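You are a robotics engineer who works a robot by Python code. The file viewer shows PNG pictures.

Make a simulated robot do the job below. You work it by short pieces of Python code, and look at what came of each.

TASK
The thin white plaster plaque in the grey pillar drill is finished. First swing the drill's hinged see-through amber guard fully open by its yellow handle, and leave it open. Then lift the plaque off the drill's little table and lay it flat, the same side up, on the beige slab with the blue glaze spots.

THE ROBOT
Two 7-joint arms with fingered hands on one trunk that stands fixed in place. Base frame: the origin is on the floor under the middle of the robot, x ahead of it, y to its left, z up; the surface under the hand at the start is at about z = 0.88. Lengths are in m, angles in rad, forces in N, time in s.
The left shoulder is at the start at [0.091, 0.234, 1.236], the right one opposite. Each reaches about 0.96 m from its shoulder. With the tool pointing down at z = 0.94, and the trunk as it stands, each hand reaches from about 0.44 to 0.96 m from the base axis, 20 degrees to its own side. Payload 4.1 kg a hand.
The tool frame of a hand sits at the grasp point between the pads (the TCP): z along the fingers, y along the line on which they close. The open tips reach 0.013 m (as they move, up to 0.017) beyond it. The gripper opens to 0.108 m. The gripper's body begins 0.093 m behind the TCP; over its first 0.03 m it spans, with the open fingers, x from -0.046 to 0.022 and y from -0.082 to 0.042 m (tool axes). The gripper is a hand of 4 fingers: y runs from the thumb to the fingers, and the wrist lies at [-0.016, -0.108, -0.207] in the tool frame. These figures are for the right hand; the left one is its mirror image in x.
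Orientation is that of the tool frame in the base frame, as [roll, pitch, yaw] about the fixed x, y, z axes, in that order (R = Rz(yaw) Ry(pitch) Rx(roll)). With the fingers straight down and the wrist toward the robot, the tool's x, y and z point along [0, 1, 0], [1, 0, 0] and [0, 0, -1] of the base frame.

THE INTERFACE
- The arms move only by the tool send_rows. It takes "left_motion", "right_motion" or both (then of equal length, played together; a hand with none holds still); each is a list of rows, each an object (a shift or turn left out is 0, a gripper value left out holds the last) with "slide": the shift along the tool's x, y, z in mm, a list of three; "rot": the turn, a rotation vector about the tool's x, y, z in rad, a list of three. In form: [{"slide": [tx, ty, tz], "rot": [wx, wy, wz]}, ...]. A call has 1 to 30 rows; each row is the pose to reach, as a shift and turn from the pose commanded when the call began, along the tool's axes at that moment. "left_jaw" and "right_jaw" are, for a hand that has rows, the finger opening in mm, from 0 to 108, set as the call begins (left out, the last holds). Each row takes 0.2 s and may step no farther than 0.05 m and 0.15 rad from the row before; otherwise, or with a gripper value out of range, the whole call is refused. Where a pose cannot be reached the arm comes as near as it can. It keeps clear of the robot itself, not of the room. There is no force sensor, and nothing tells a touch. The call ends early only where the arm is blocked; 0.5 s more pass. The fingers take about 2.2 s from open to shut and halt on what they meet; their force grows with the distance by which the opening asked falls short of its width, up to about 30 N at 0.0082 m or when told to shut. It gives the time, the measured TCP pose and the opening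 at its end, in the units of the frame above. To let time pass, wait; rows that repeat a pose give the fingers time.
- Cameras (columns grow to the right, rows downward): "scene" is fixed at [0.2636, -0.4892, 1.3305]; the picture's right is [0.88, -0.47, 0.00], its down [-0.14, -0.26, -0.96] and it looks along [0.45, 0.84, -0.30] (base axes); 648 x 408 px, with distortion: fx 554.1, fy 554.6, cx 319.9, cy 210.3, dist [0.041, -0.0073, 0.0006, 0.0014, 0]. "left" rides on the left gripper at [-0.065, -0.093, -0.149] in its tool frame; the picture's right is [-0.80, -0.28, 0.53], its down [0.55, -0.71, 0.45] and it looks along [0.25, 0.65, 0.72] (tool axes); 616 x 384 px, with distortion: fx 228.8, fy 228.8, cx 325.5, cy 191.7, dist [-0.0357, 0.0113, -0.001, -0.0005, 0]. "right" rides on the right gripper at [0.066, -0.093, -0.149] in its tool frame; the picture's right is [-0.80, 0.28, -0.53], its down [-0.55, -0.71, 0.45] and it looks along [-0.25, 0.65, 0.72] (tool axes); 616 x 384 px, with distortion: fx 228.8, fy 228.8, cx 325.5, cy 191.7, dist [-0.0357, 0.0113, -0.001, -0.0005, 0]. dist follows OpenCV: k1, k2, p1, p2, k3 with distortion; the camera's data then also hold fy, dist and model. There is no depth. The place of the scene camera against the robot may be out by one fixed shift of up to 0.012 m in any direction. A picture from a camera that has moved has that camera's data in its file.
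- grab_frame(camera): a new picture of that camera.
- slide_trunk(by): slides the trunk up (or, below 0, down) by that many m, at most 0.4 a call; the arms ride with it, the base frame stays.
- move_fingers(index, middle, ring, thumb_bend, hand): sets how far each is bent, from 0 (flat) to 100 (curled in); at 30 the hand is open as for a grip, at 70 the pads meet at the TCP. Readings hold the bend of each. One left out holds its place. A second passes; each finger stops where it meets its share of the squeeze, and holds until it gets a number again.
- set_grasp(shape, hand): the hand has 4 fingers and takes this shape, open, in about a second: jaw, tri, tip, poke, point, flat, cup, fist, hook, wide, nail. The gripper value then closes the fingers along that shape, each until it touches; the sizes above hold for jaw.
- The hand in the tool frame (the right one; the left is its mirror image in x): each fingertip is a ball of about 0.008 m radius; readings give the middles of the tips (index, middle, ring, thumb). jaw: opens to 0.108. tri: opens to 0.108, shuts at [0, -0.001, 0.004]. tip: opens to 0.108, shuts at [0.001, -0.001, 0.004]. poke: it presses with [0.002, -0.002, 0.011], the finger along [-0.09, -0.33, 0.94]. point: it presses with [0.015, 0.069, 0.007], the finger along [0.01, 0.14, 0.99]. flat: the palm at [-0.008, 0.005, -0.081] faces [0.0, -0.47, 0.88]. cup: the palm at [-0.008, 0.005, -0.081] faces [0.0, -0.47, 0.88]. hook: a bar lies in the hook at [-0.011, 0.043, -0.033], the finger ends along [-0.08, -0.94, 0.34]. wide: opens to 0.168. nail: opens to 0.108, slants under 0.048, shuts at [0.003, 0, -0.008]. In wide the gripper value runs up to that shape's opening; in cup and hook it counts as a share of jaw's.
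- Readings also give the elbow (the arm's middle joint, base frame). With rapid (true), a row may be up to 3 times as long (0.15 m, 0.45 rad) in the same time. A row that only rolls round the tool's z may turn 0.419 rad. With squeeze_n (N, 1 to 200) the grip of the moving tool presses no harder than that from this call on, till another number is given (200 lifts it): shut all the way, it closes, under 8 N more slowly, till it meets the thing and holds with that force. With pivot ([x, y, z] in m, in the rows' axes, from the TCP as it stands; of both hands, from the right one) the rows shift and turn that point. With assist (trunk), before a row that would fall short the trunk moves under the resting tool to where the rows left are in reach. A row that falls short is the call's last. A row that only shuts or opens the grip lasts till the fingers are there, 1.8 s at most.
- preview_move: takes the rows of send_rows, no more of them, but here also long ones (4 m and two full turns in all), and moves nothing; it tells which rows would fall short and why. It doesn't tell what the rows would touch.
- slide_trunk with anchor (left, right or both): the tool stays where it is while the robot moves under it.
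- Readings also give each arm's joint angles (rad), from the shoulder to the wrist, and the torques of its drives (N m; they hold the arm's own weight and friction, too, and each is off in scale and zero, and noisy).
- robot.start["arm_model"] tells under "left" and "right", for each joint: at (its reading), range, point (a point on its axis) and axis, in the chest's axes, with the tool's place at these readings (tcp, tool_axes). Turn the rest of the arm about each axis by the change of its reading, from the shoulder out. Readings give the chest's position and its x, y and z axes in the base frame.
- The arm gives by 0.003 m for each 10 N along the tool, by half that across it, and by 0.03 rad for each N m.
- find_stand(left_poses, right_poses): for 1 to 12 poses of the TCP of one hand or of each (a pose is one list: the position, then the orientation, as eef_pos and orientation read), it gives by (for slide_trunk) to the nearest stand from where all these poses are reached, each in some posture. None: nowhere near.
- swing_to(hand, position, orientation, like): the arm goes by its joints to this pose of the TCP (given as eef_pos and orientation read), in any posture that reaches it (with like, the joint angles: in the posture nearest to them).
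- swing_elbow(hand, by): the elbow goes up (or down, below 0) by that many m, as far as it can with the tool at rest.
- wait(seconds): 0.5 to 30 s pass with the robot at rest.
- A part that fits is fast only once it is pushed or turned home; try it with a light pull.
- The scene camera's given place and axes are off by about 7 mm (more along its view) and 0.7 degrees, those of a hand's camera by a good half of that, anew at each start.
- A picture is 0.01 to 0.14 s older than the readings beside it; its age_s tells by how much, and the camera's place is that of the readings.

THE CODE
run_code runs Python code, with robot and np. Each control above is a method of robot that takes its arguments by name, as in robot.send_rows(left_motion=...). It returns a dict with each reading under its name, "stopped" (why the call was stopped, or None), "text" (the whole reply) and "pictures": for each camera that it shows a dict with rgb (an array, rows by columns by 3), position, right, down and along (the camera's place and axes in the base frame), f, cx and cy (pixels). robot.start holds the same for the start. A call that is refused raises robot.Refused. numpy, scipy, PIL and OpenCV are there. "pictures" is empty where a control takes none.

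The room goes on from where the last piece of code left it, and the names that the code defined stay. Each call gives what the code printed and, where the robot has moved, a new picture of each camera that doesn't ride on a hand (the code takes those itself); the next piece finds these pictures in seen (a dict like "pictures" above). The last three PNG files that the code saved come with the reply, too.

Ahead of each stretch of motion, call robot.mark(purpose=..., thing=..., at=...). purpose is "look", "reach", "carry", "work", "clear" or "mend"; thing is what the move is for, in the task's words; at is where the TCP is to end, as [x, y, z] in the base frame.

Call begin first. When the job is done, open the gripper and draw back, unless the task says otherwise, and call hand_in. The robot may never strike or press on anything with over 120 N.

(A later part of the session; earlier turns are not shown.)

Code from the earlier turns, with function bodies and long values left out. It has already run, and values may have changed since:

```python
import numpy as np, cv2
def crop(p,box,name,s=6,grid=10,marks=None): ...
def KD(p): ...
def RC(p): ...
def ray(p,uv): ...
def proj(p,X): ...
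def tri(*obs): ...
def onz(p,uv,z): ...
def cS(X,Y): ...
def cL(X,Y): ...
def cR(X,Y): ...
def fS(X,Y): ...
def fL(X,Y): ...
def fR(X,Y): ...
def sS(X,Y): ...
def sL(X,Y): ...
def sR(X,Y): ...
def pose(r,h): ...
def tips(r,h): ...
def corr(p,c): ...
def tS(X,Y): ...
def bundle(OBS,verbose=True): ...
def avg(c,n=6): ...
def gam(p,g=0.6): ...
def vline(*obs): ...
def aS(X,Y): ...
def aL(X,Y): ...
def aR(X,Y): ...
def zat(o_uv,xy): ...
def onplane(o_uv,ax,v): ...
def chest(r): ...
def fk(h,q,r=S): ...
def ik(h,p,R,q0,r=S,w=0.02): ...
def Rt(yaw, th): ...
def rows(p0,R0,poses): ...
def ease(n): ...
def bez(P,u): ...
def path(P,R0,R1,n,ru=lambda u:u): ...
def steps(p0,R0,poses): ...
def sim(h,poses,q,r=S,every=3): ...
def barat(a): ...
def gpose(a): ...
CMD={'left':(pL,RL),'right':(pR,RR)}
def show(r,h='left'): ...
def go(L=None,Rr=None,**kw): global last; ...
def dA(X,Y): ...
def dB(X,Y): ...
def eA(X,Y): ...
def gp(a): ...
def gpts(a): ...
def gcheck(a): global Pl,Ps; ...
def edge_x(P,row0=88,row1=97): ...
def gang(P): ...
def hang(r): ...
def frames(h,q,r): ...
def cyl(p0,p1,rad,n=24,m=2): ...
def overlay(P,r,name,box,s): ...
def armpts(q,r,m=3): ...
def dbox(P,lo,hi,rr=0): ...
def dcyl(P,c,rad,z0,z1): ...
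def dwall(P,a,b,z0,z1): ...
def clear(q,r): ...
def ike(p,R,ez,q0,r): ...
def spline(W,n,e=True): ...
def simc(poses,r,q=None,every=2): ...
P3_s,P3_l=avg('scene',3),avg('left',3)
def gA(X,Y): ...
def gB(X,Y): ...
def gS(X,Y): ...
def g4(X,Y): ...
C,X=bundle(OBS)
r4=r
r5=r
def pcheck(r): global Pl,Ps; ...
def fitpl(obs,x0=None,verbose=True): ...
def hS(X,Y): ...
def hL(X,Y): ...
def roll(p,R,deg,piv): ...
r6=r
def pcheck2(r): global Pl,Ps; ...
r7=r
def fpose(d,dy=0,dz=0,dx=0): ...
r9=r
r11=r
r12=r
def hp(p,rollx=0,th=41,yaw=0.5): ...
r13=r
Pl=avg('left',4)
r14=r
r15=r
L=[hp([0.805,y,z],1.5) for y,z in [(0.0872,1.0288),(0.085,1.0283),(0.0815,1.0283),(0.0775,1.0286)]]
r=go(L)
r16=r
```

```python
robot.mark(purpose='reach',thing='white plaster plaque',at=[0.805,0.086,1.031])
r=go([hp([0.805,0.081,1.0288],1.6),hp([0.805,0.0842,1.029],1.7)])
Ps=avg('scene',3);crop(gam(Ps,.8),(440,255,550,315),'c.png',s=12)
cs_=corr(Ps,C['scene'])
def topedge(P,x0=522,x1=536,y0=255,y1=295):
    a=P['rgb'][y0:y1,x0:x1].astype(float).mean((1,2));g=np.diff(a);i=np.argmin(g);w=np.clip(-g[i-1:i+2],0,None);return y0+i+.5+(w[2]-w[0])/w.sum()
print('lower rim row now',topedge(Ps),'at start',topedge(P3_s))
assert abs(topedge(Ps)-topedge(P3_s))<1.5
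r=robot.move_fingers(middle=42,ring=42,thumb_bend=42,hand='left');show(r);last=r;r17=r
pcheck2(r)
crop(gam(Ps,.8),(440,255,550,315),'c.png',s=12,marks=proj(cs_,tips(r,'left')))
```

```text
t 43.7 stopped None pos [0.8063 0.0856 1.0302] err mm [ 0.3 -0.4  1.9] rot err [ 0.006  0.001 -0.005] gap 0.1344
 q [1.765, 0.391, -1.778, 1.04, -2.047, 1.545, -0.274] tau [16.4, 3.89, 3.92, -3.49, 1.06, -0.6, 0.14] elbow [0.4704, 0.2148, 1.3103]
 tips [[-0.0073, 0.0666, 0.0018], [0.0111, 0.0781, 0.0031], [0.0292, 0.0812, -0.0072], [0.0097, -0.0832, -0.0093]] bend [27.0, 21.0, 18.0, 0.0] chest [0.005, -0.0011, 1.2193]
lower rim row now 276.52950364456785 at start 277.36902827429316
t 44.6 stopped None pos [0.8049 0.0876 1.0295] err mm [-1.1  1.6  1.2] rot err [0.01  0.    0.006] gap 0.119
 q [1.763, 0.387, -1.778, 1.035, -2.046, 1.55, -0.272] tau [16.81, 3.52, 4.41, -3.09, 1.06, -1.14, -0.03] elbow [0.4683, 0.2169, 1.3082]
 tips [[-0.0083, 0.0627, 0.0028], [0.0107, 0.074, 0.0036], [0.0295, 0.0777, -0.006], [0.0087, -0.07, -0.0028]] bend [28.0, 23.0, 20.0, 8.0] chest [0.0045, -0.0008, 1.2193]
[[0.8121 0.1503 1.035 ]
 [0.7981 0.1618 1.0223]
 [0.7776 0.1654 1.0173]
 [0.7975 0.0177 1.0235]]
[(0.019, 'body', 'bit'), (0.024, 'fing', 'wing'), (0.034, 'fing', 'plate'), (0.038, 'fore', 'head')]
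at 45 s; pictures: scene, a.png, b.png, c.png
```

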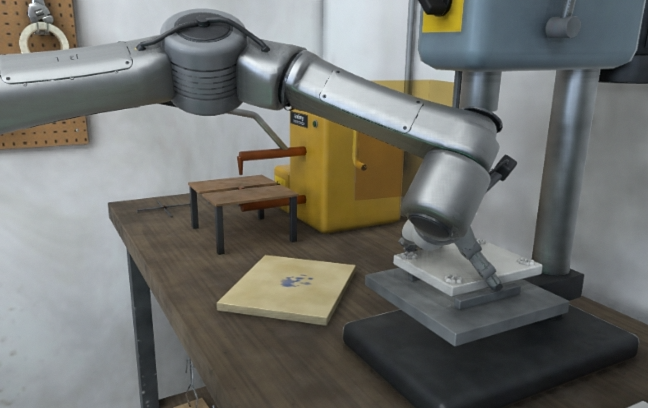

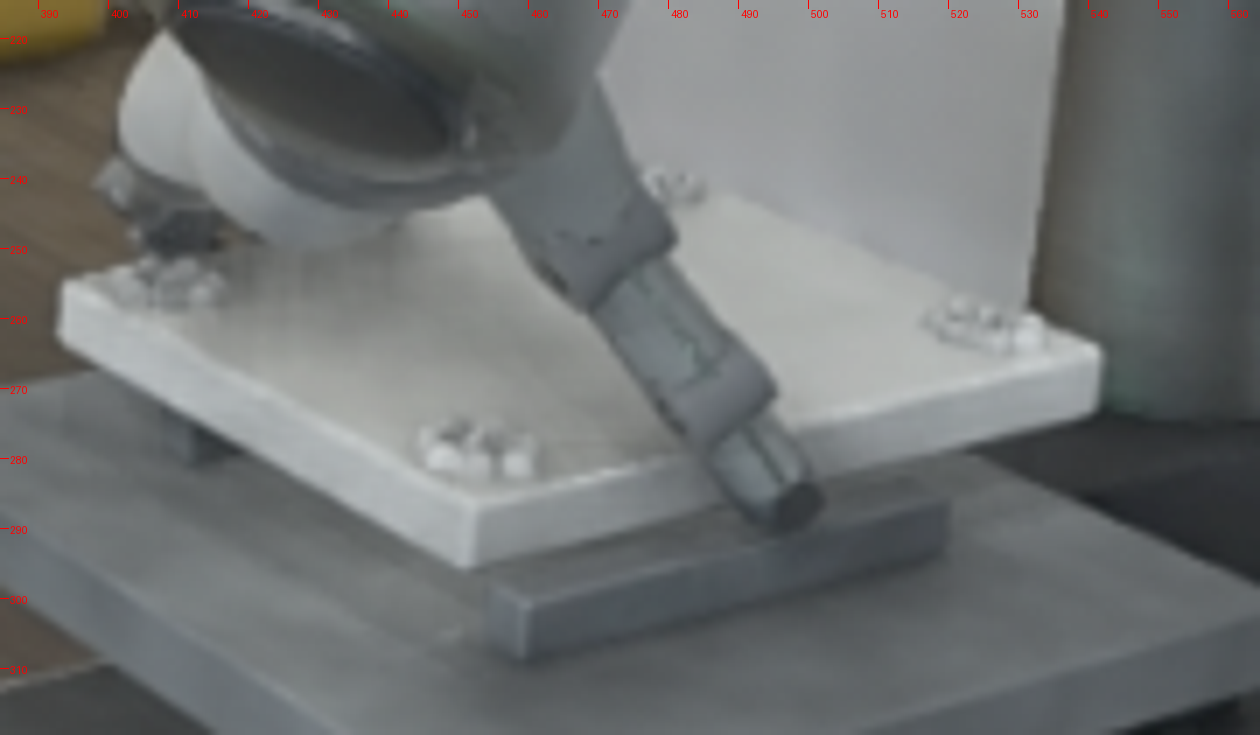

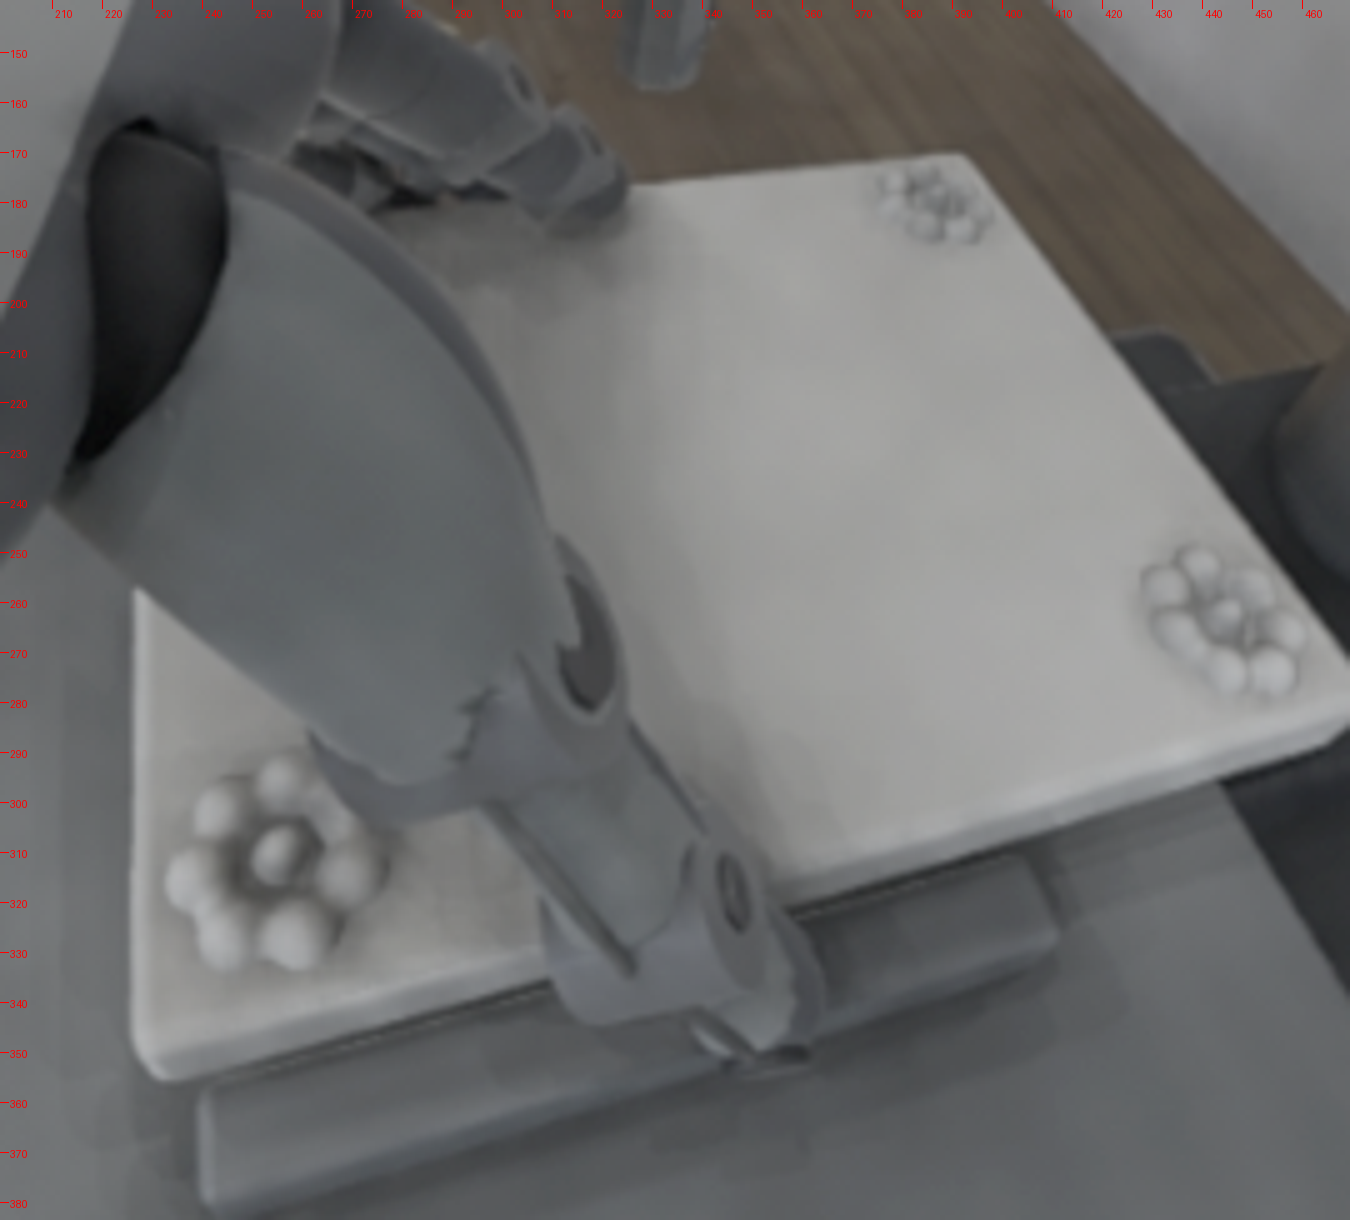

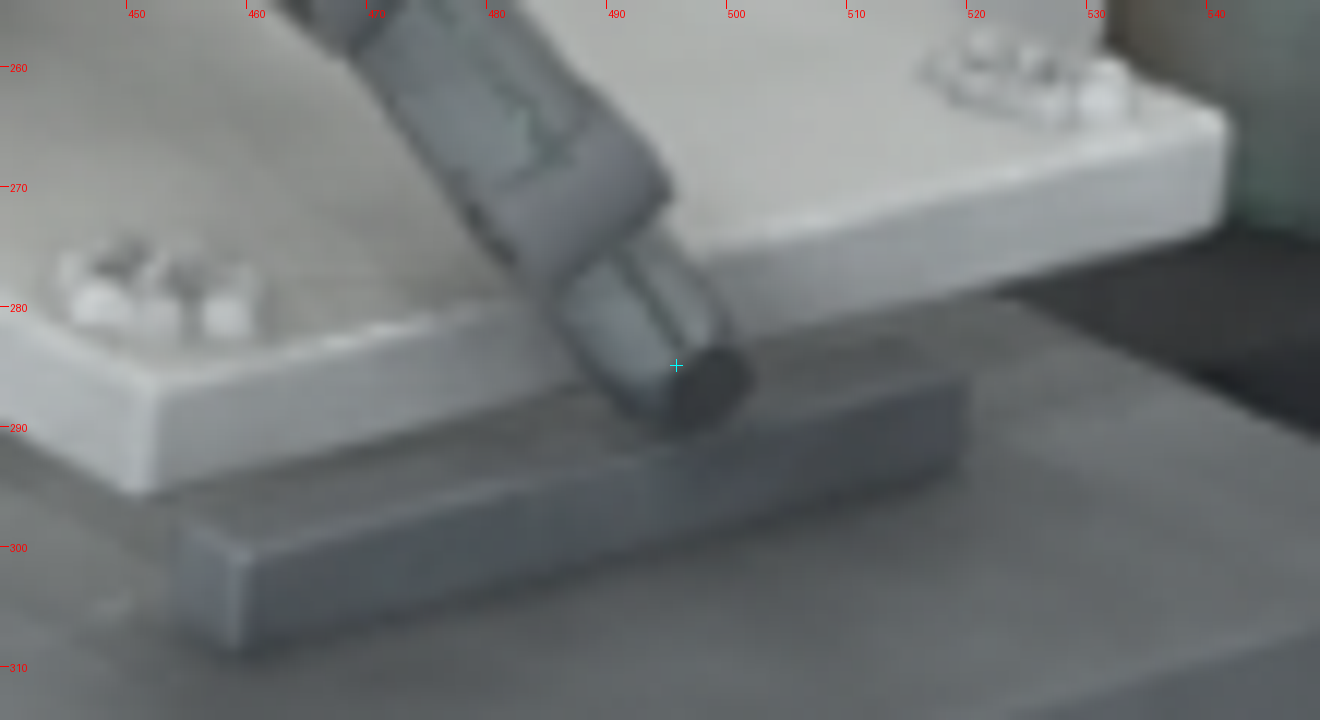

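```python
r=robot.wait(seconds=0.5);show(r);last=r;r18=r
pcheck2(r)
crop(gam(Pl,.6),(290,280,390,370),'c.png',s=12,marks=proj(corr(Pl,C['left']),tips(r,'left')))
```

```text
t 45.1 stopped None pos [0.805  0.0875 1.0295] err mm [-1.   1.5  1.2] rot err [0.01  0.002 0.004] gap 0.119
 q [1.763, 0.387, -1.78, 1.035, -2.046, 1.55, -0.274] tau [16.75, 3.62, 4.49, -2.54, 1.01, -1.23, 0.09] elbow [0.47, 0.2122, 1.3092]
 tips [[-0.0083, 0.0627, 0.0028], [0.0107, 0.074, 0.0036], [0.0295, 0.0788, -0.0066], [0.0087, -0.07, -0.0028]] bend [28.0, 23.0, 20.0, 9.0] chest [0.0045, -0.0009, 1.2193]
[[0.8123 0.1501 1.035 ]
 [0.7984 0.1617 1.0223]
 [0.7774 0.1664 1.0178]
 [0.7975 0.0176 1.0235]]
[(0.019, 'body', 'bit'), (0.024, 'fing', 'wing'), (0.034, 'fing', 'plate'), (0.039, 'fore', 'head')]
at 45 s; pictures: scene, a.png, b.png, c.png
```

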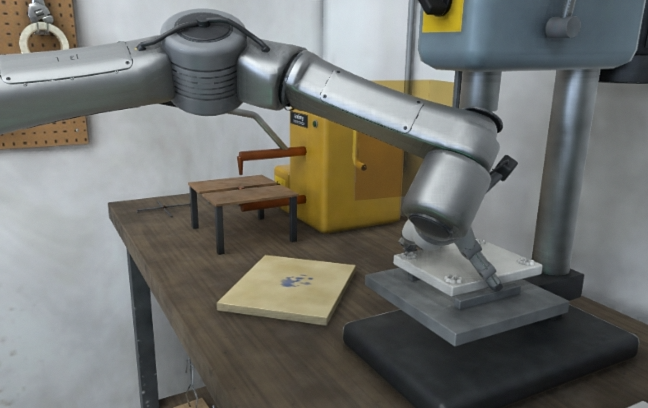

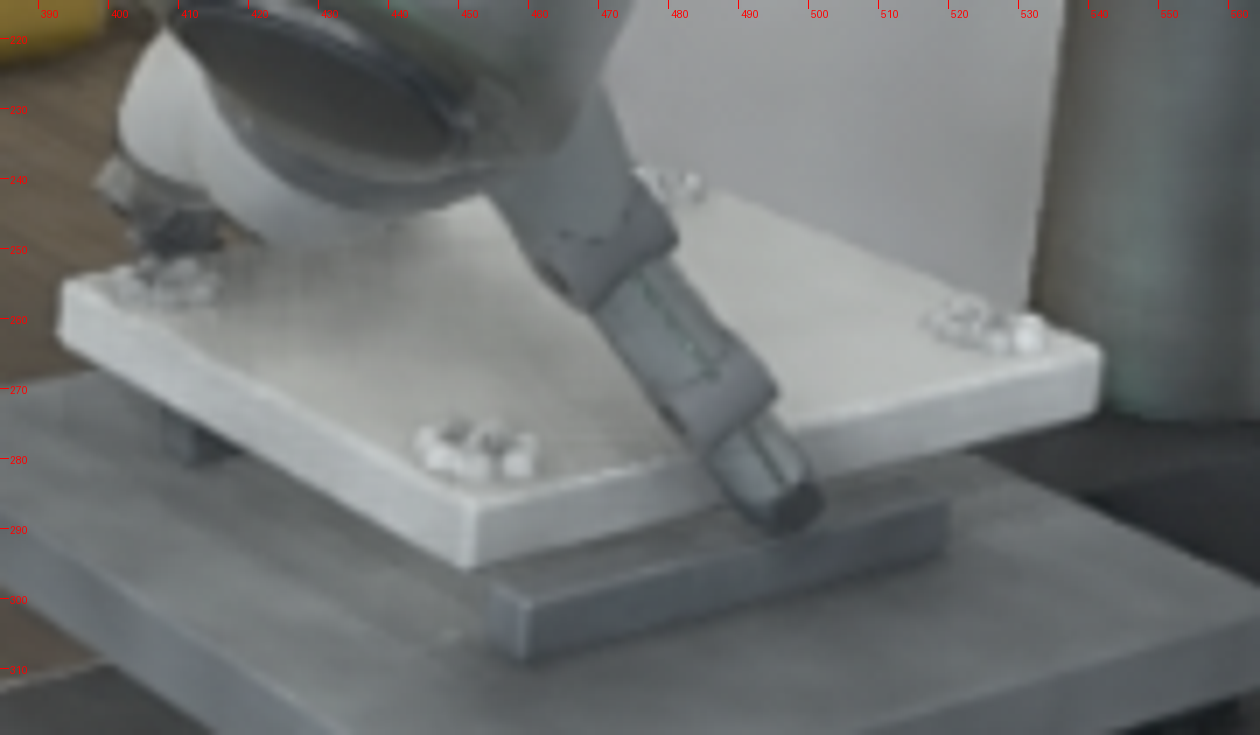

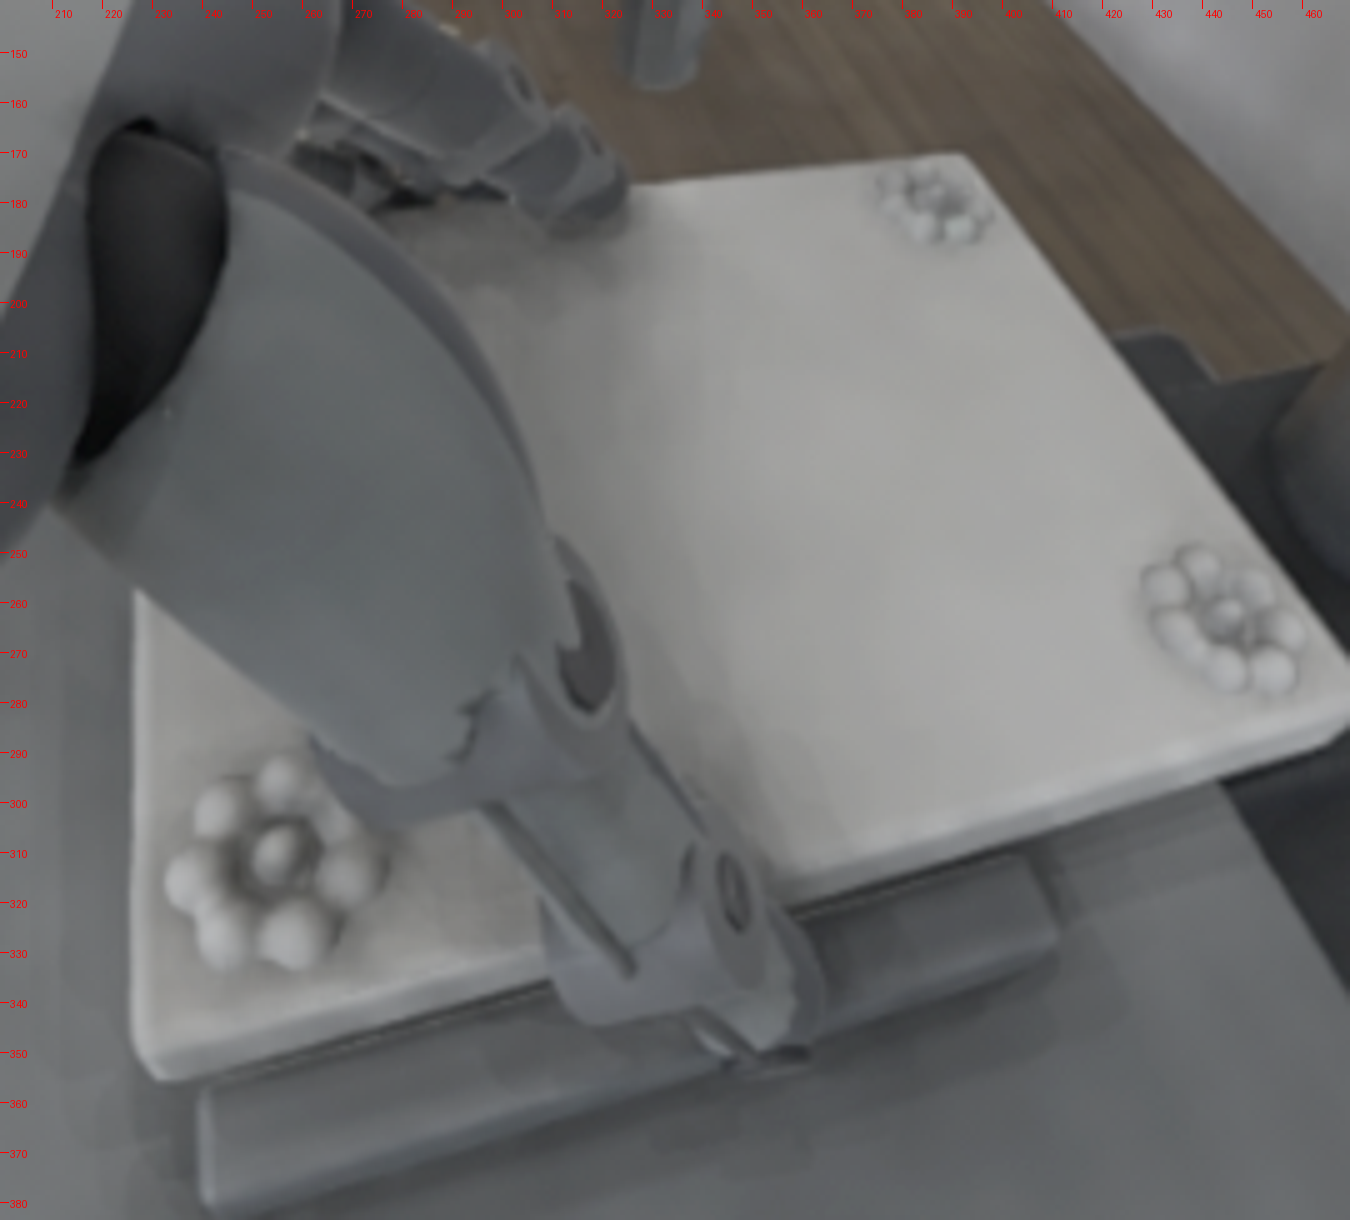

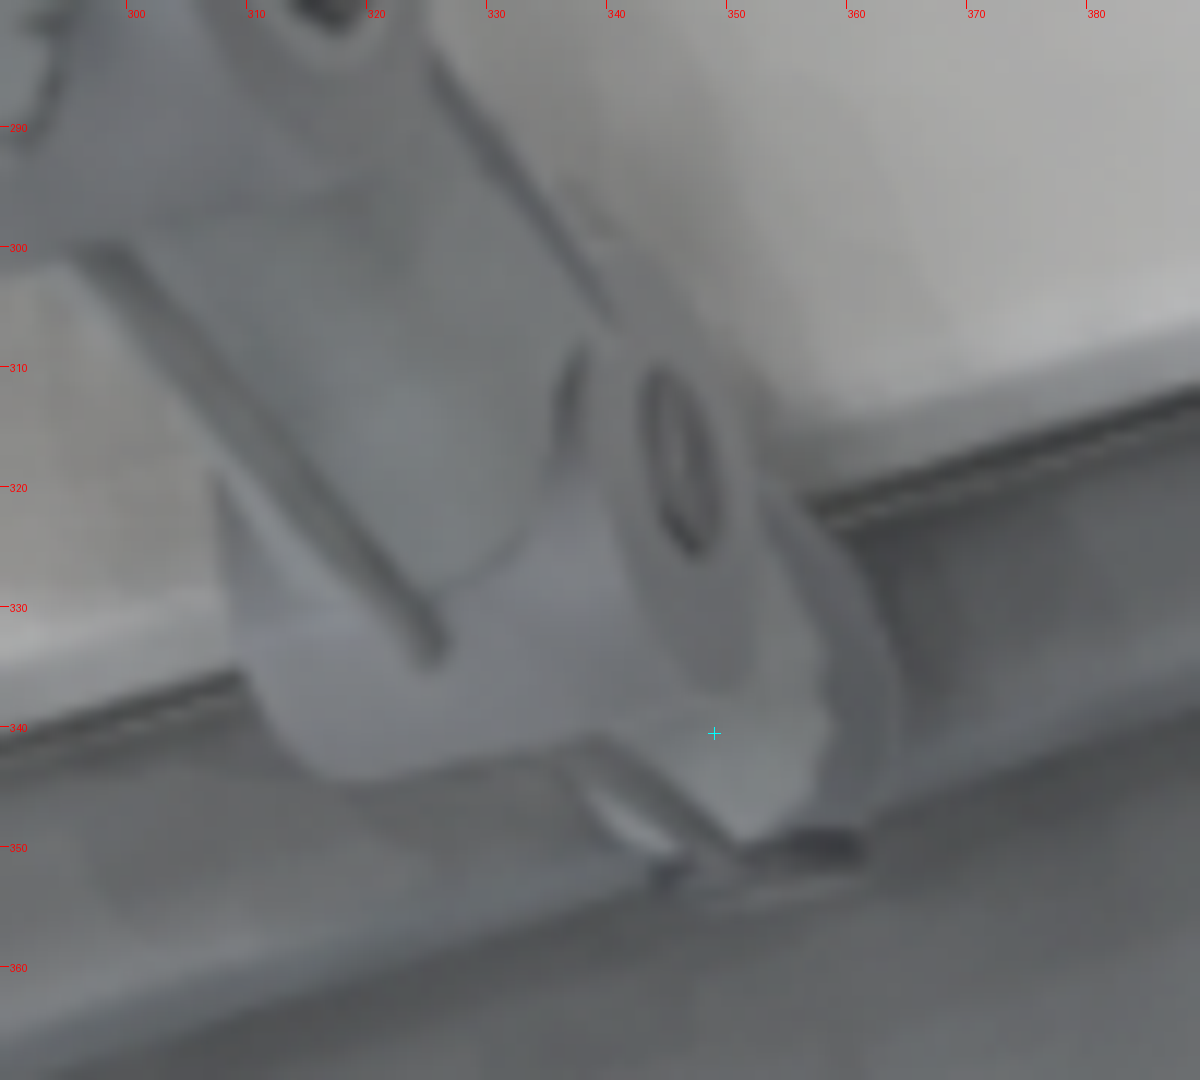

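```python
r=robot.move_fingers(middle=50,ring=50,thumb_bend=50,hand='left');show(r);last=r;r19=r
pcheck2(r)
crop(gam(Pl,.6),(290,280,390,370),'c.png',s=12,marks=proj(corr(Pl,C['left']),tips(r,'left')))
```

```text
t 46.0 stopped None pos [0.8041 0.0884 1.0313] err mm [-1.9  2.4  3. ] rot err [0.008 0.    0.003] gap 0.1199
 q [1.763, 0.389, -1.778, 1.038, -2.047, 1.548, -0.272] tau [17.52, 2.88, 4.83, -2.14, 1.05, -2.09, 0.05] elbow [0.4679, 0.2145, 1.3088]
 tips [[-0.0083, 0.062, 0.0039], [0.0103, 0.0727, 0.0043], [0.0291, 0.0761, -0.0043], [0.0084, -0.0724, -0.0021]] bend [29.0, 24.0, 22.0, 20.0] chest [0.0045, -0.0004, 1.219]
[[0.8122 0.1504 1.0359]
 [0.7983 0.1613 1.0237]
 [0.7784 0.1647 1.0179]
 [0.7973 0.0161 1.025 ]]
[(0.019, 'body', 'bit'), (0.024, 'fing', 'wing'), (0.033, 'fing', 'plate'), (0.039, 'fore', 'head')]
at 46 s; pictures: scene, a.png, b.png, c.png
```

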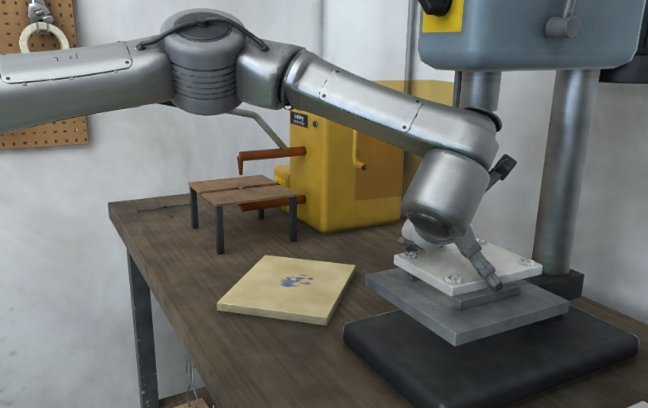

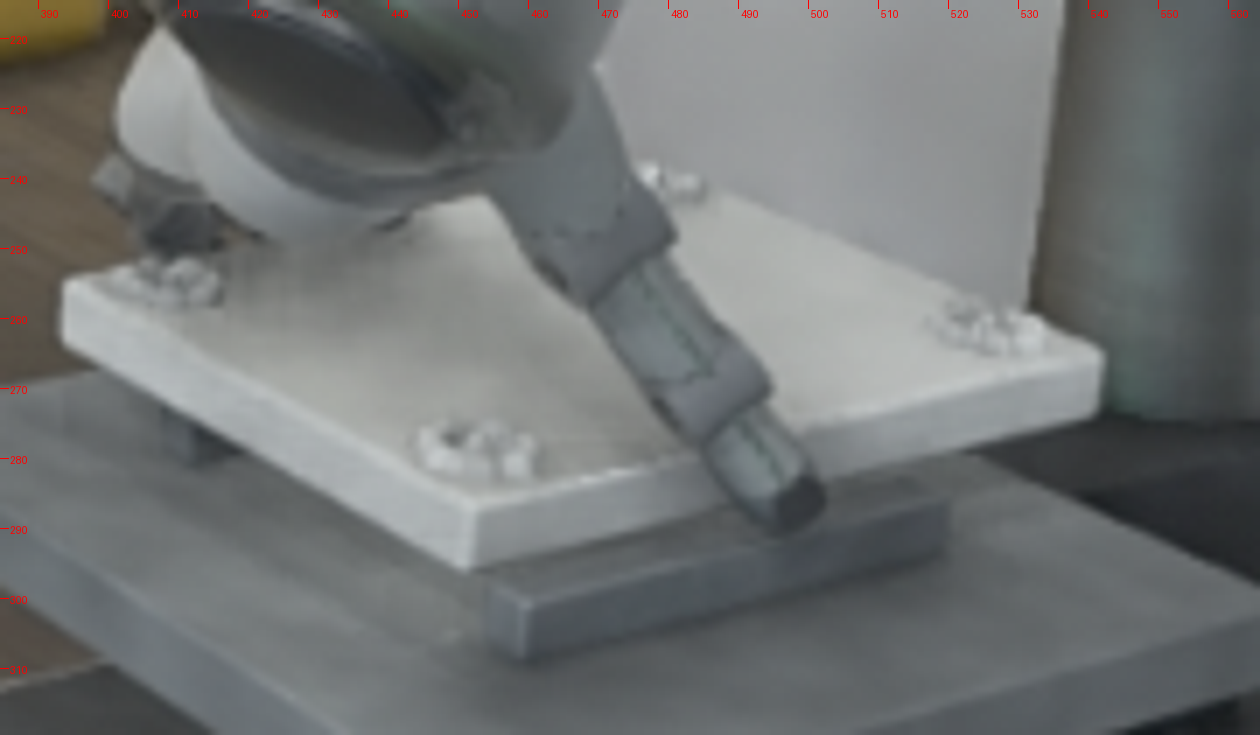

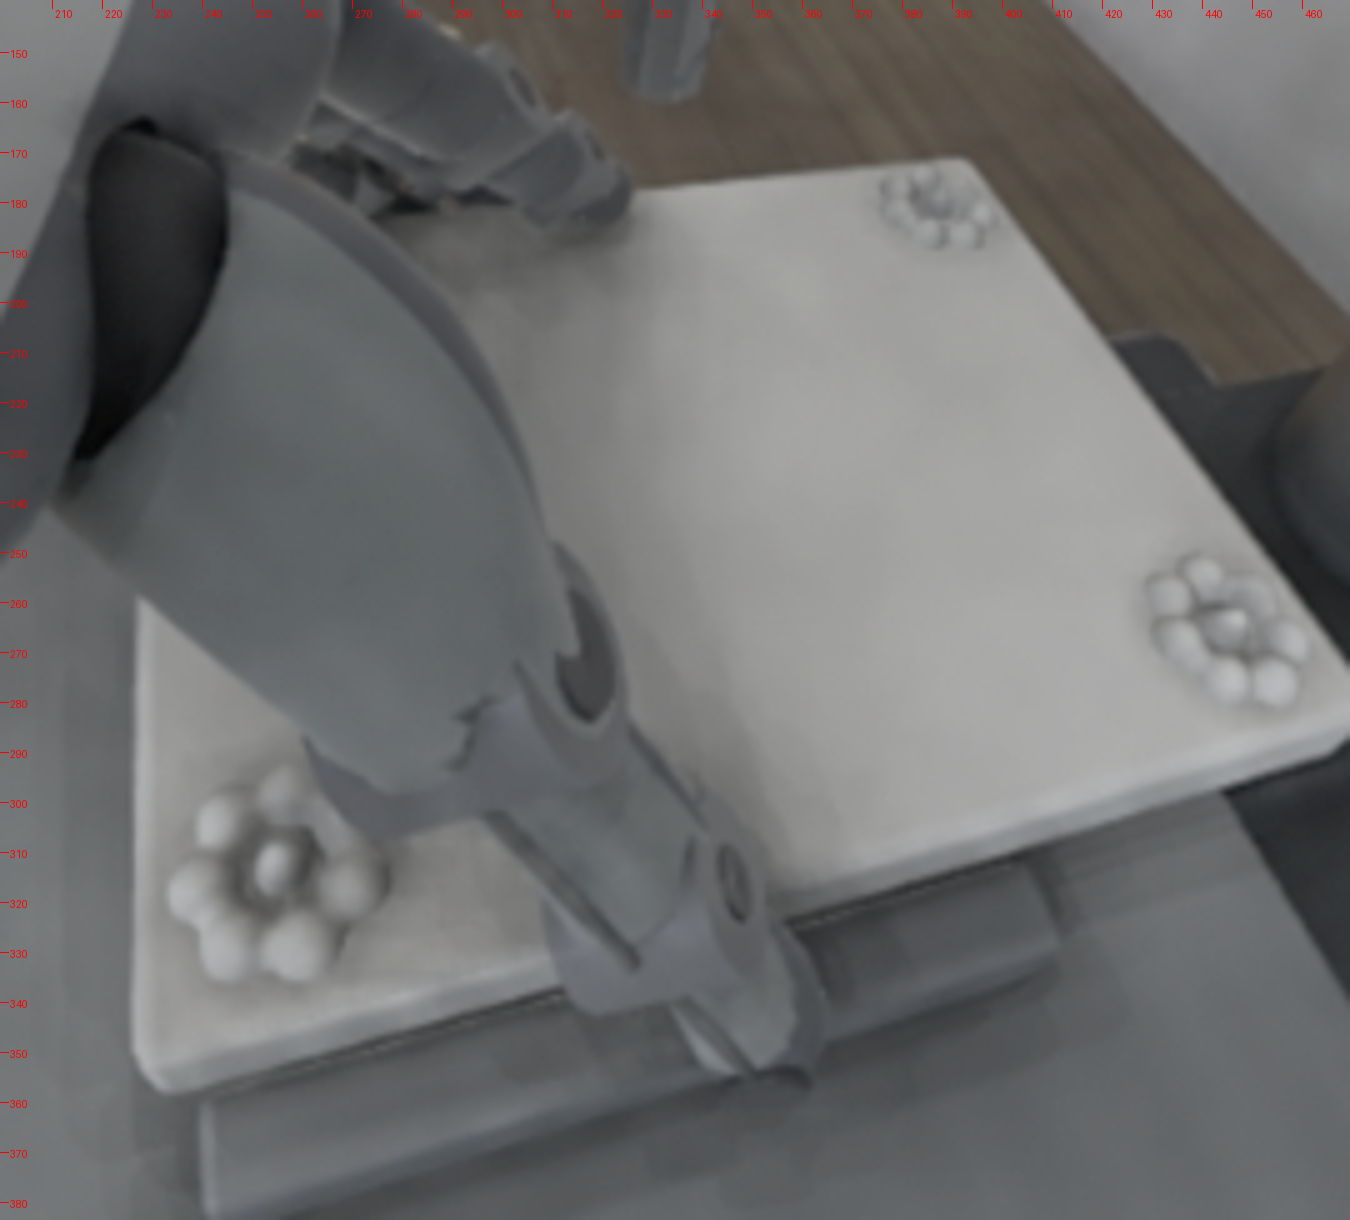

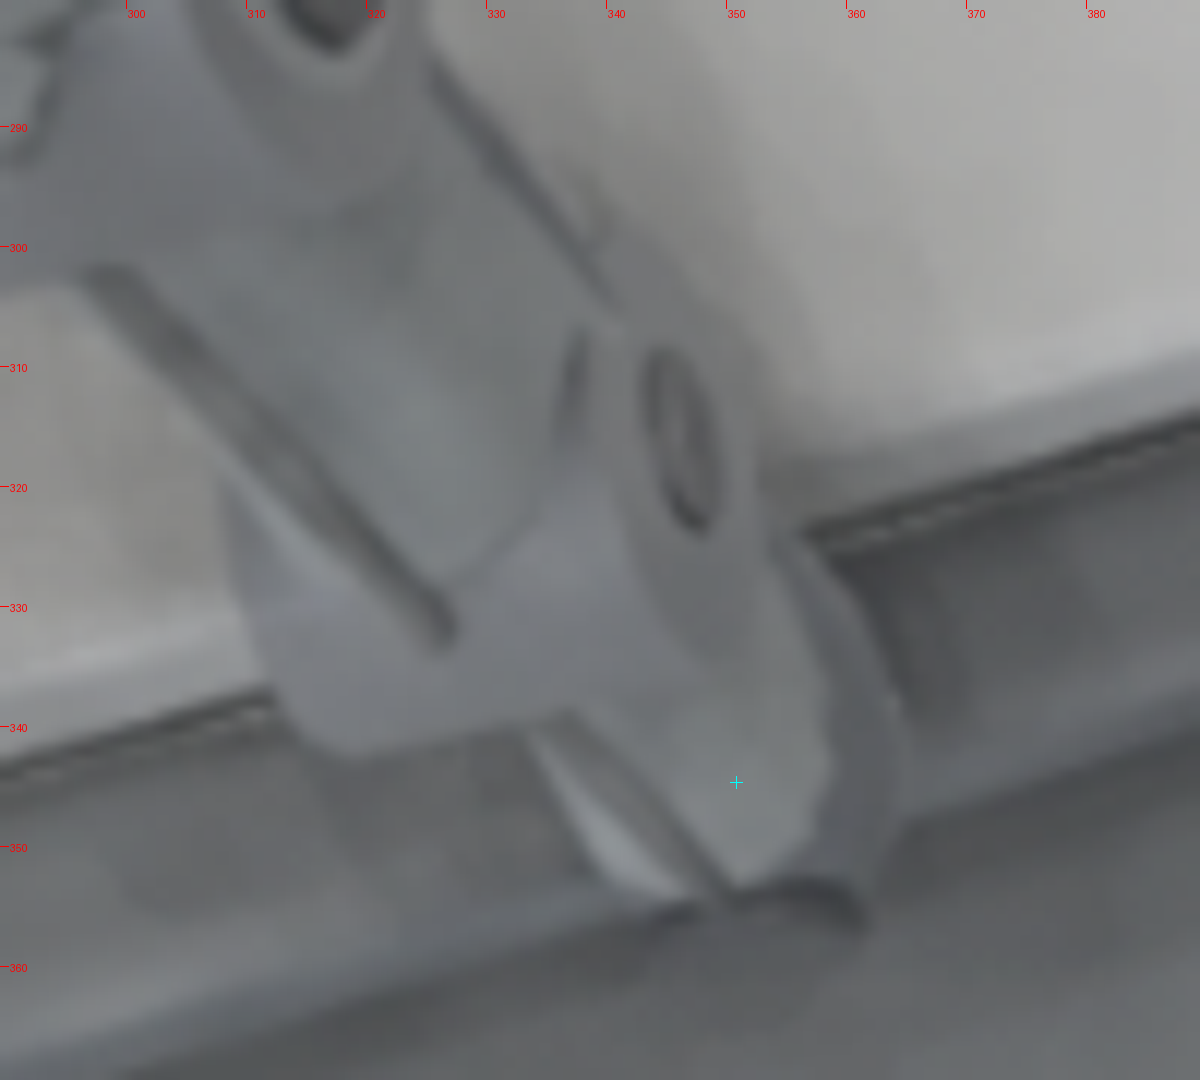

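```python
p0,R0=CMD['left'];piv=np.array([0.812,0.150,1.036])
L=[]
for d,dy in [(-0.35,.0003),(-0.7,.0006),(-1.0,.001),(-1.25,.0012)]:
    p,R=roll(p0,R0,d,piv);L.append((p+[0,dy,0],R))
r=go(L);r20=r
pcheck2(r)
crop(gam(Ps,.8),(440,255,550,315),'c.png',s=12,marks=proj(cs_,tips(r,'left')))
print(topedge(Ps))
```

```text
t 46.9 stopped None pos [0.805  0.0891 1.0331] err mm [-1.   2.1  3.4] rot err [ 0.019 -0.     0.001] gap 0.1195
 q [1.765, 0.398, -1.775, 1.045, -2.044, 1.545, -0.269] tau [16.91, 3.05, 4.82, -2.81, 0.96, -1.76, -0.01] elbow [0.4686, 0.2173, 1.3101]
 tips [[-0.0079, 0.0614, 0.004], [0.0103, 0.0727, 0.0043], [0.0291, 0.0761, -0.0043], [0.0084, -0.0724, -0.0021]] bend [29.0, 24.0, 22.0, 18.0] chest [0.0047, -0.0006, 1.219]
[[0.813  0.1505 1.0366]
 [0.7993 0.1619 1.0247]
 [0.7795 0.1653 1.0188]
 [0.798  0.0167 1.0276]]
[(0.018, 'body', 'bit'), (0.023, 'fing', 'wing'), (0.031, 'fing', 'plate'), (0.036, 'fore', 'head')]
276.5925630386211
at 47 s; pictures: scene, a.png, b.png, c.png
```

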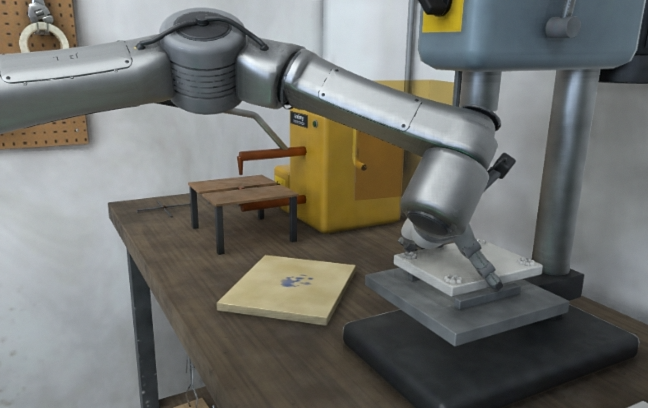

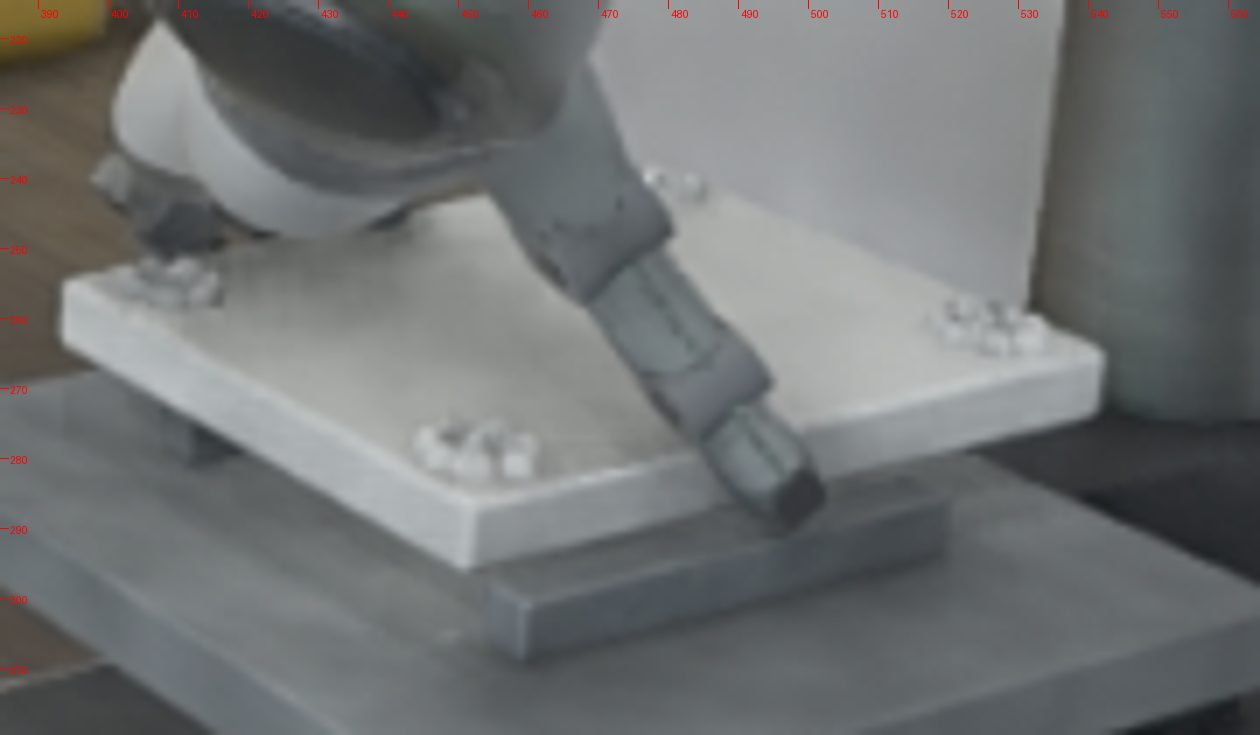

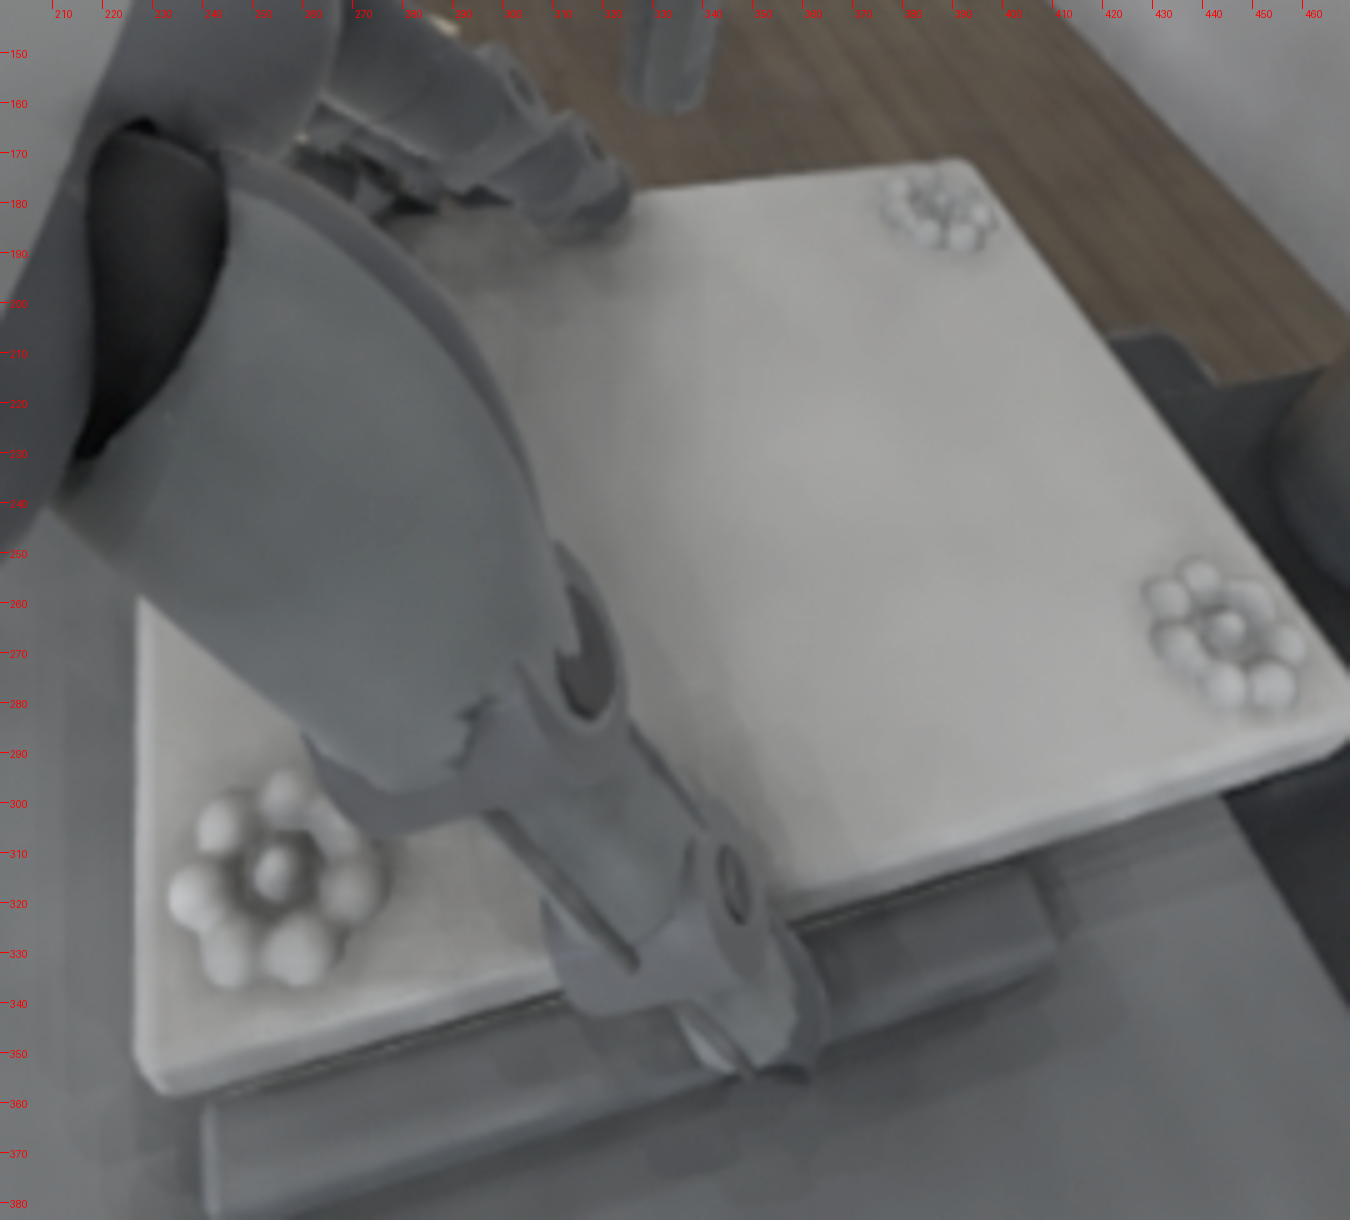

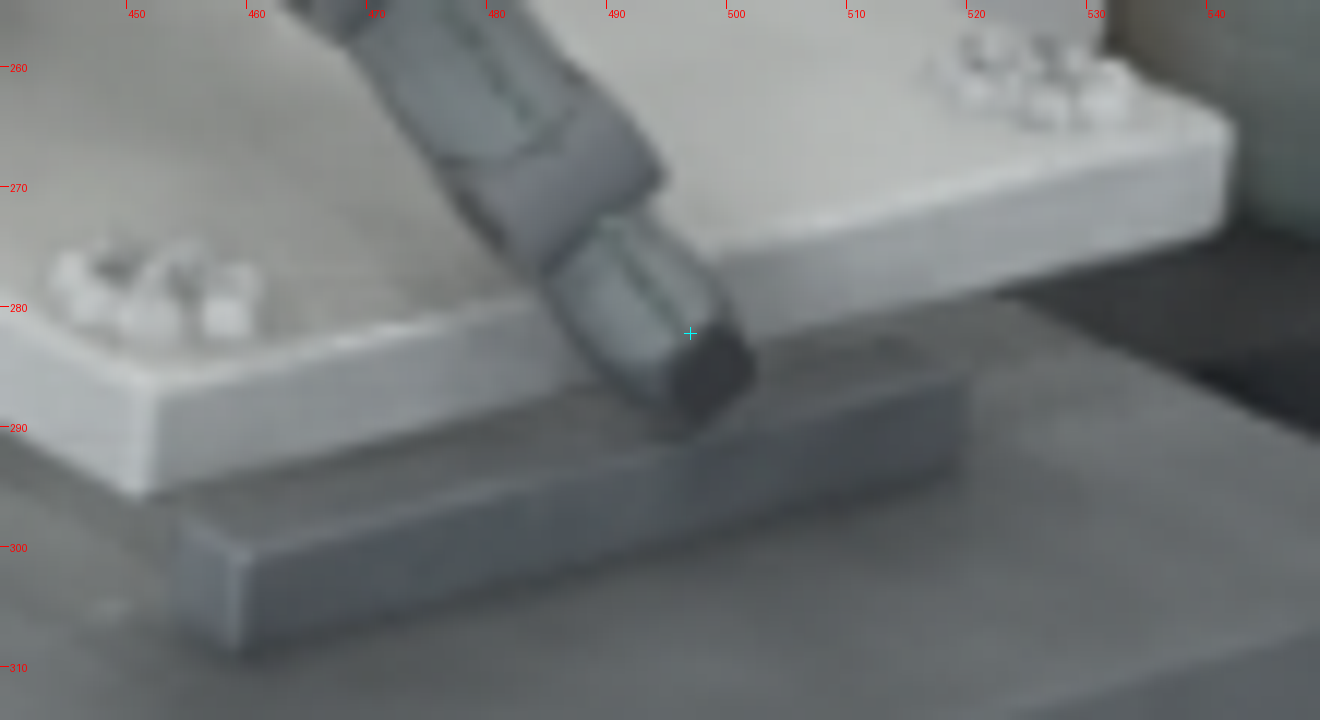

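```python
def wrench(r,ref):
    q=r['left_joint angles'];P,A=frames('left',q,r);p=fk('left',q,r)[0]
    J=np.hstack([np.cross(A,p-P),A]);d=np.array(r['left_joint torques'])-ref
    w=np.array([1/.6,1/.6,1/.3,1/.4,1/.12,1/.12,1/.06])
    M=np.vstack([J*w[:,None],np.diag([.05,.05,.05,1,3,3])]);b=np.r_[-d*w,np.zeros(6)]
    return np.linalg.lstsq(M,b,rcond=None)[0].round(2)
ref=np.mean([r['left_joint torques'] for r in (r13,r14,r4,r9)],0)
for n,r in dict(r5=r5,r6=r6,r7=r7,r11=r11,r12=r12,r15=r15,r16=r16,r17=r17,r18=r18,r19=r19,r20=r20).items(): print(n,wrench(r,ref))
```

```text
r5 [-1.34 -0.31  1.14  0.04 -0.08  0.04]
r6 [-0.31  0.98  4.42  0.76 -0.07  0.45]
r7 [10.05  7.74  2.57  1.41  0.28  0.66]
r11 [-2.41  1.1   4.03  0.46 -0.33  0.13]
r12 [-1.57  5.26  4.59  0.46 -0.01  0.37]
r15 [-0.13  0.97  3.37  0.58  0.04  0.24]
r16 [2.75 6.47 4.98 1.31 0.11 0.43]
r17 [ 0.11  3.07  4.38  0.71 -0.2   0.18]
r18 [0.83 3.02 4.58 0.78 0.04 0.28]
r19 [-1.    4.57  5.22  0.98 -0.    0.49]
r20 [-1.51  4.32  5.06  0.81 -0.15  0.29]
at 47 s; pictures: none, as the robot has not moved
```

```python
p0,R0=CMD['left'];piv=np.array([0.812,0.150,1.036])
L=[]
for d,dy,dz in [(-0.4,.0005,.0002),(-0.8,.001,.0005),(-1.2,.0015,.0008)]:
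    p,R=roll(p0,R0,d,piv);L.append((p+[0,dy,dz],R))
r=go(L);r21=r
pcheck2(r)
crop(gam(Ps,.8),(440,255,550,315),'c.png',s=12,marks=proj(cs_,tips(r,'left')))
print(topedge(Ps),wrench(r,ref))
```

```text
t 47.9 stopped None pos [0.8042 0.0901 1.0344] err mm [-1.8  1.7  2.6] rot err [0.018 0.001 0.   ] gap 0.1179
 q [1.765, 0.415, -1.766, 1.061, -2.037, 1.534, -0.262] tau [17.33, 3.59, 4.47, -2.23, 1.22, -1.38, 0.07] elbow [0.47, 0.2232, 1.3124]
 tips [[-0.0079, 0.0614, 0.004], [0.0094, 0.0718, 0.0042], [0.0279, 0.0757, -0.0045], [0.0099, -0.0709, -0.0015]] bend [30.0, 24.0, 22.0, 18.0] chest [0.005, -0.0008, 1.219]
[[0.8122 0.1516 1.0365]
 [0.7992 0.1619 1.025 ]
 [0.7795 0.1656 1.0194]
 [0.7964 0.0191 1.0291]]
[(0.018, 'body', 'bit'), (0.023, 'fing', 'wing'), (0.029, 'fing', 'plate'), (0.033, 'fore', 'head')]
276.59293680297395 [ 1.49  3.    4.28  0.98 -0.    0.42]
at 48 s; pictures: scene, a.png, b.png, c.png
```

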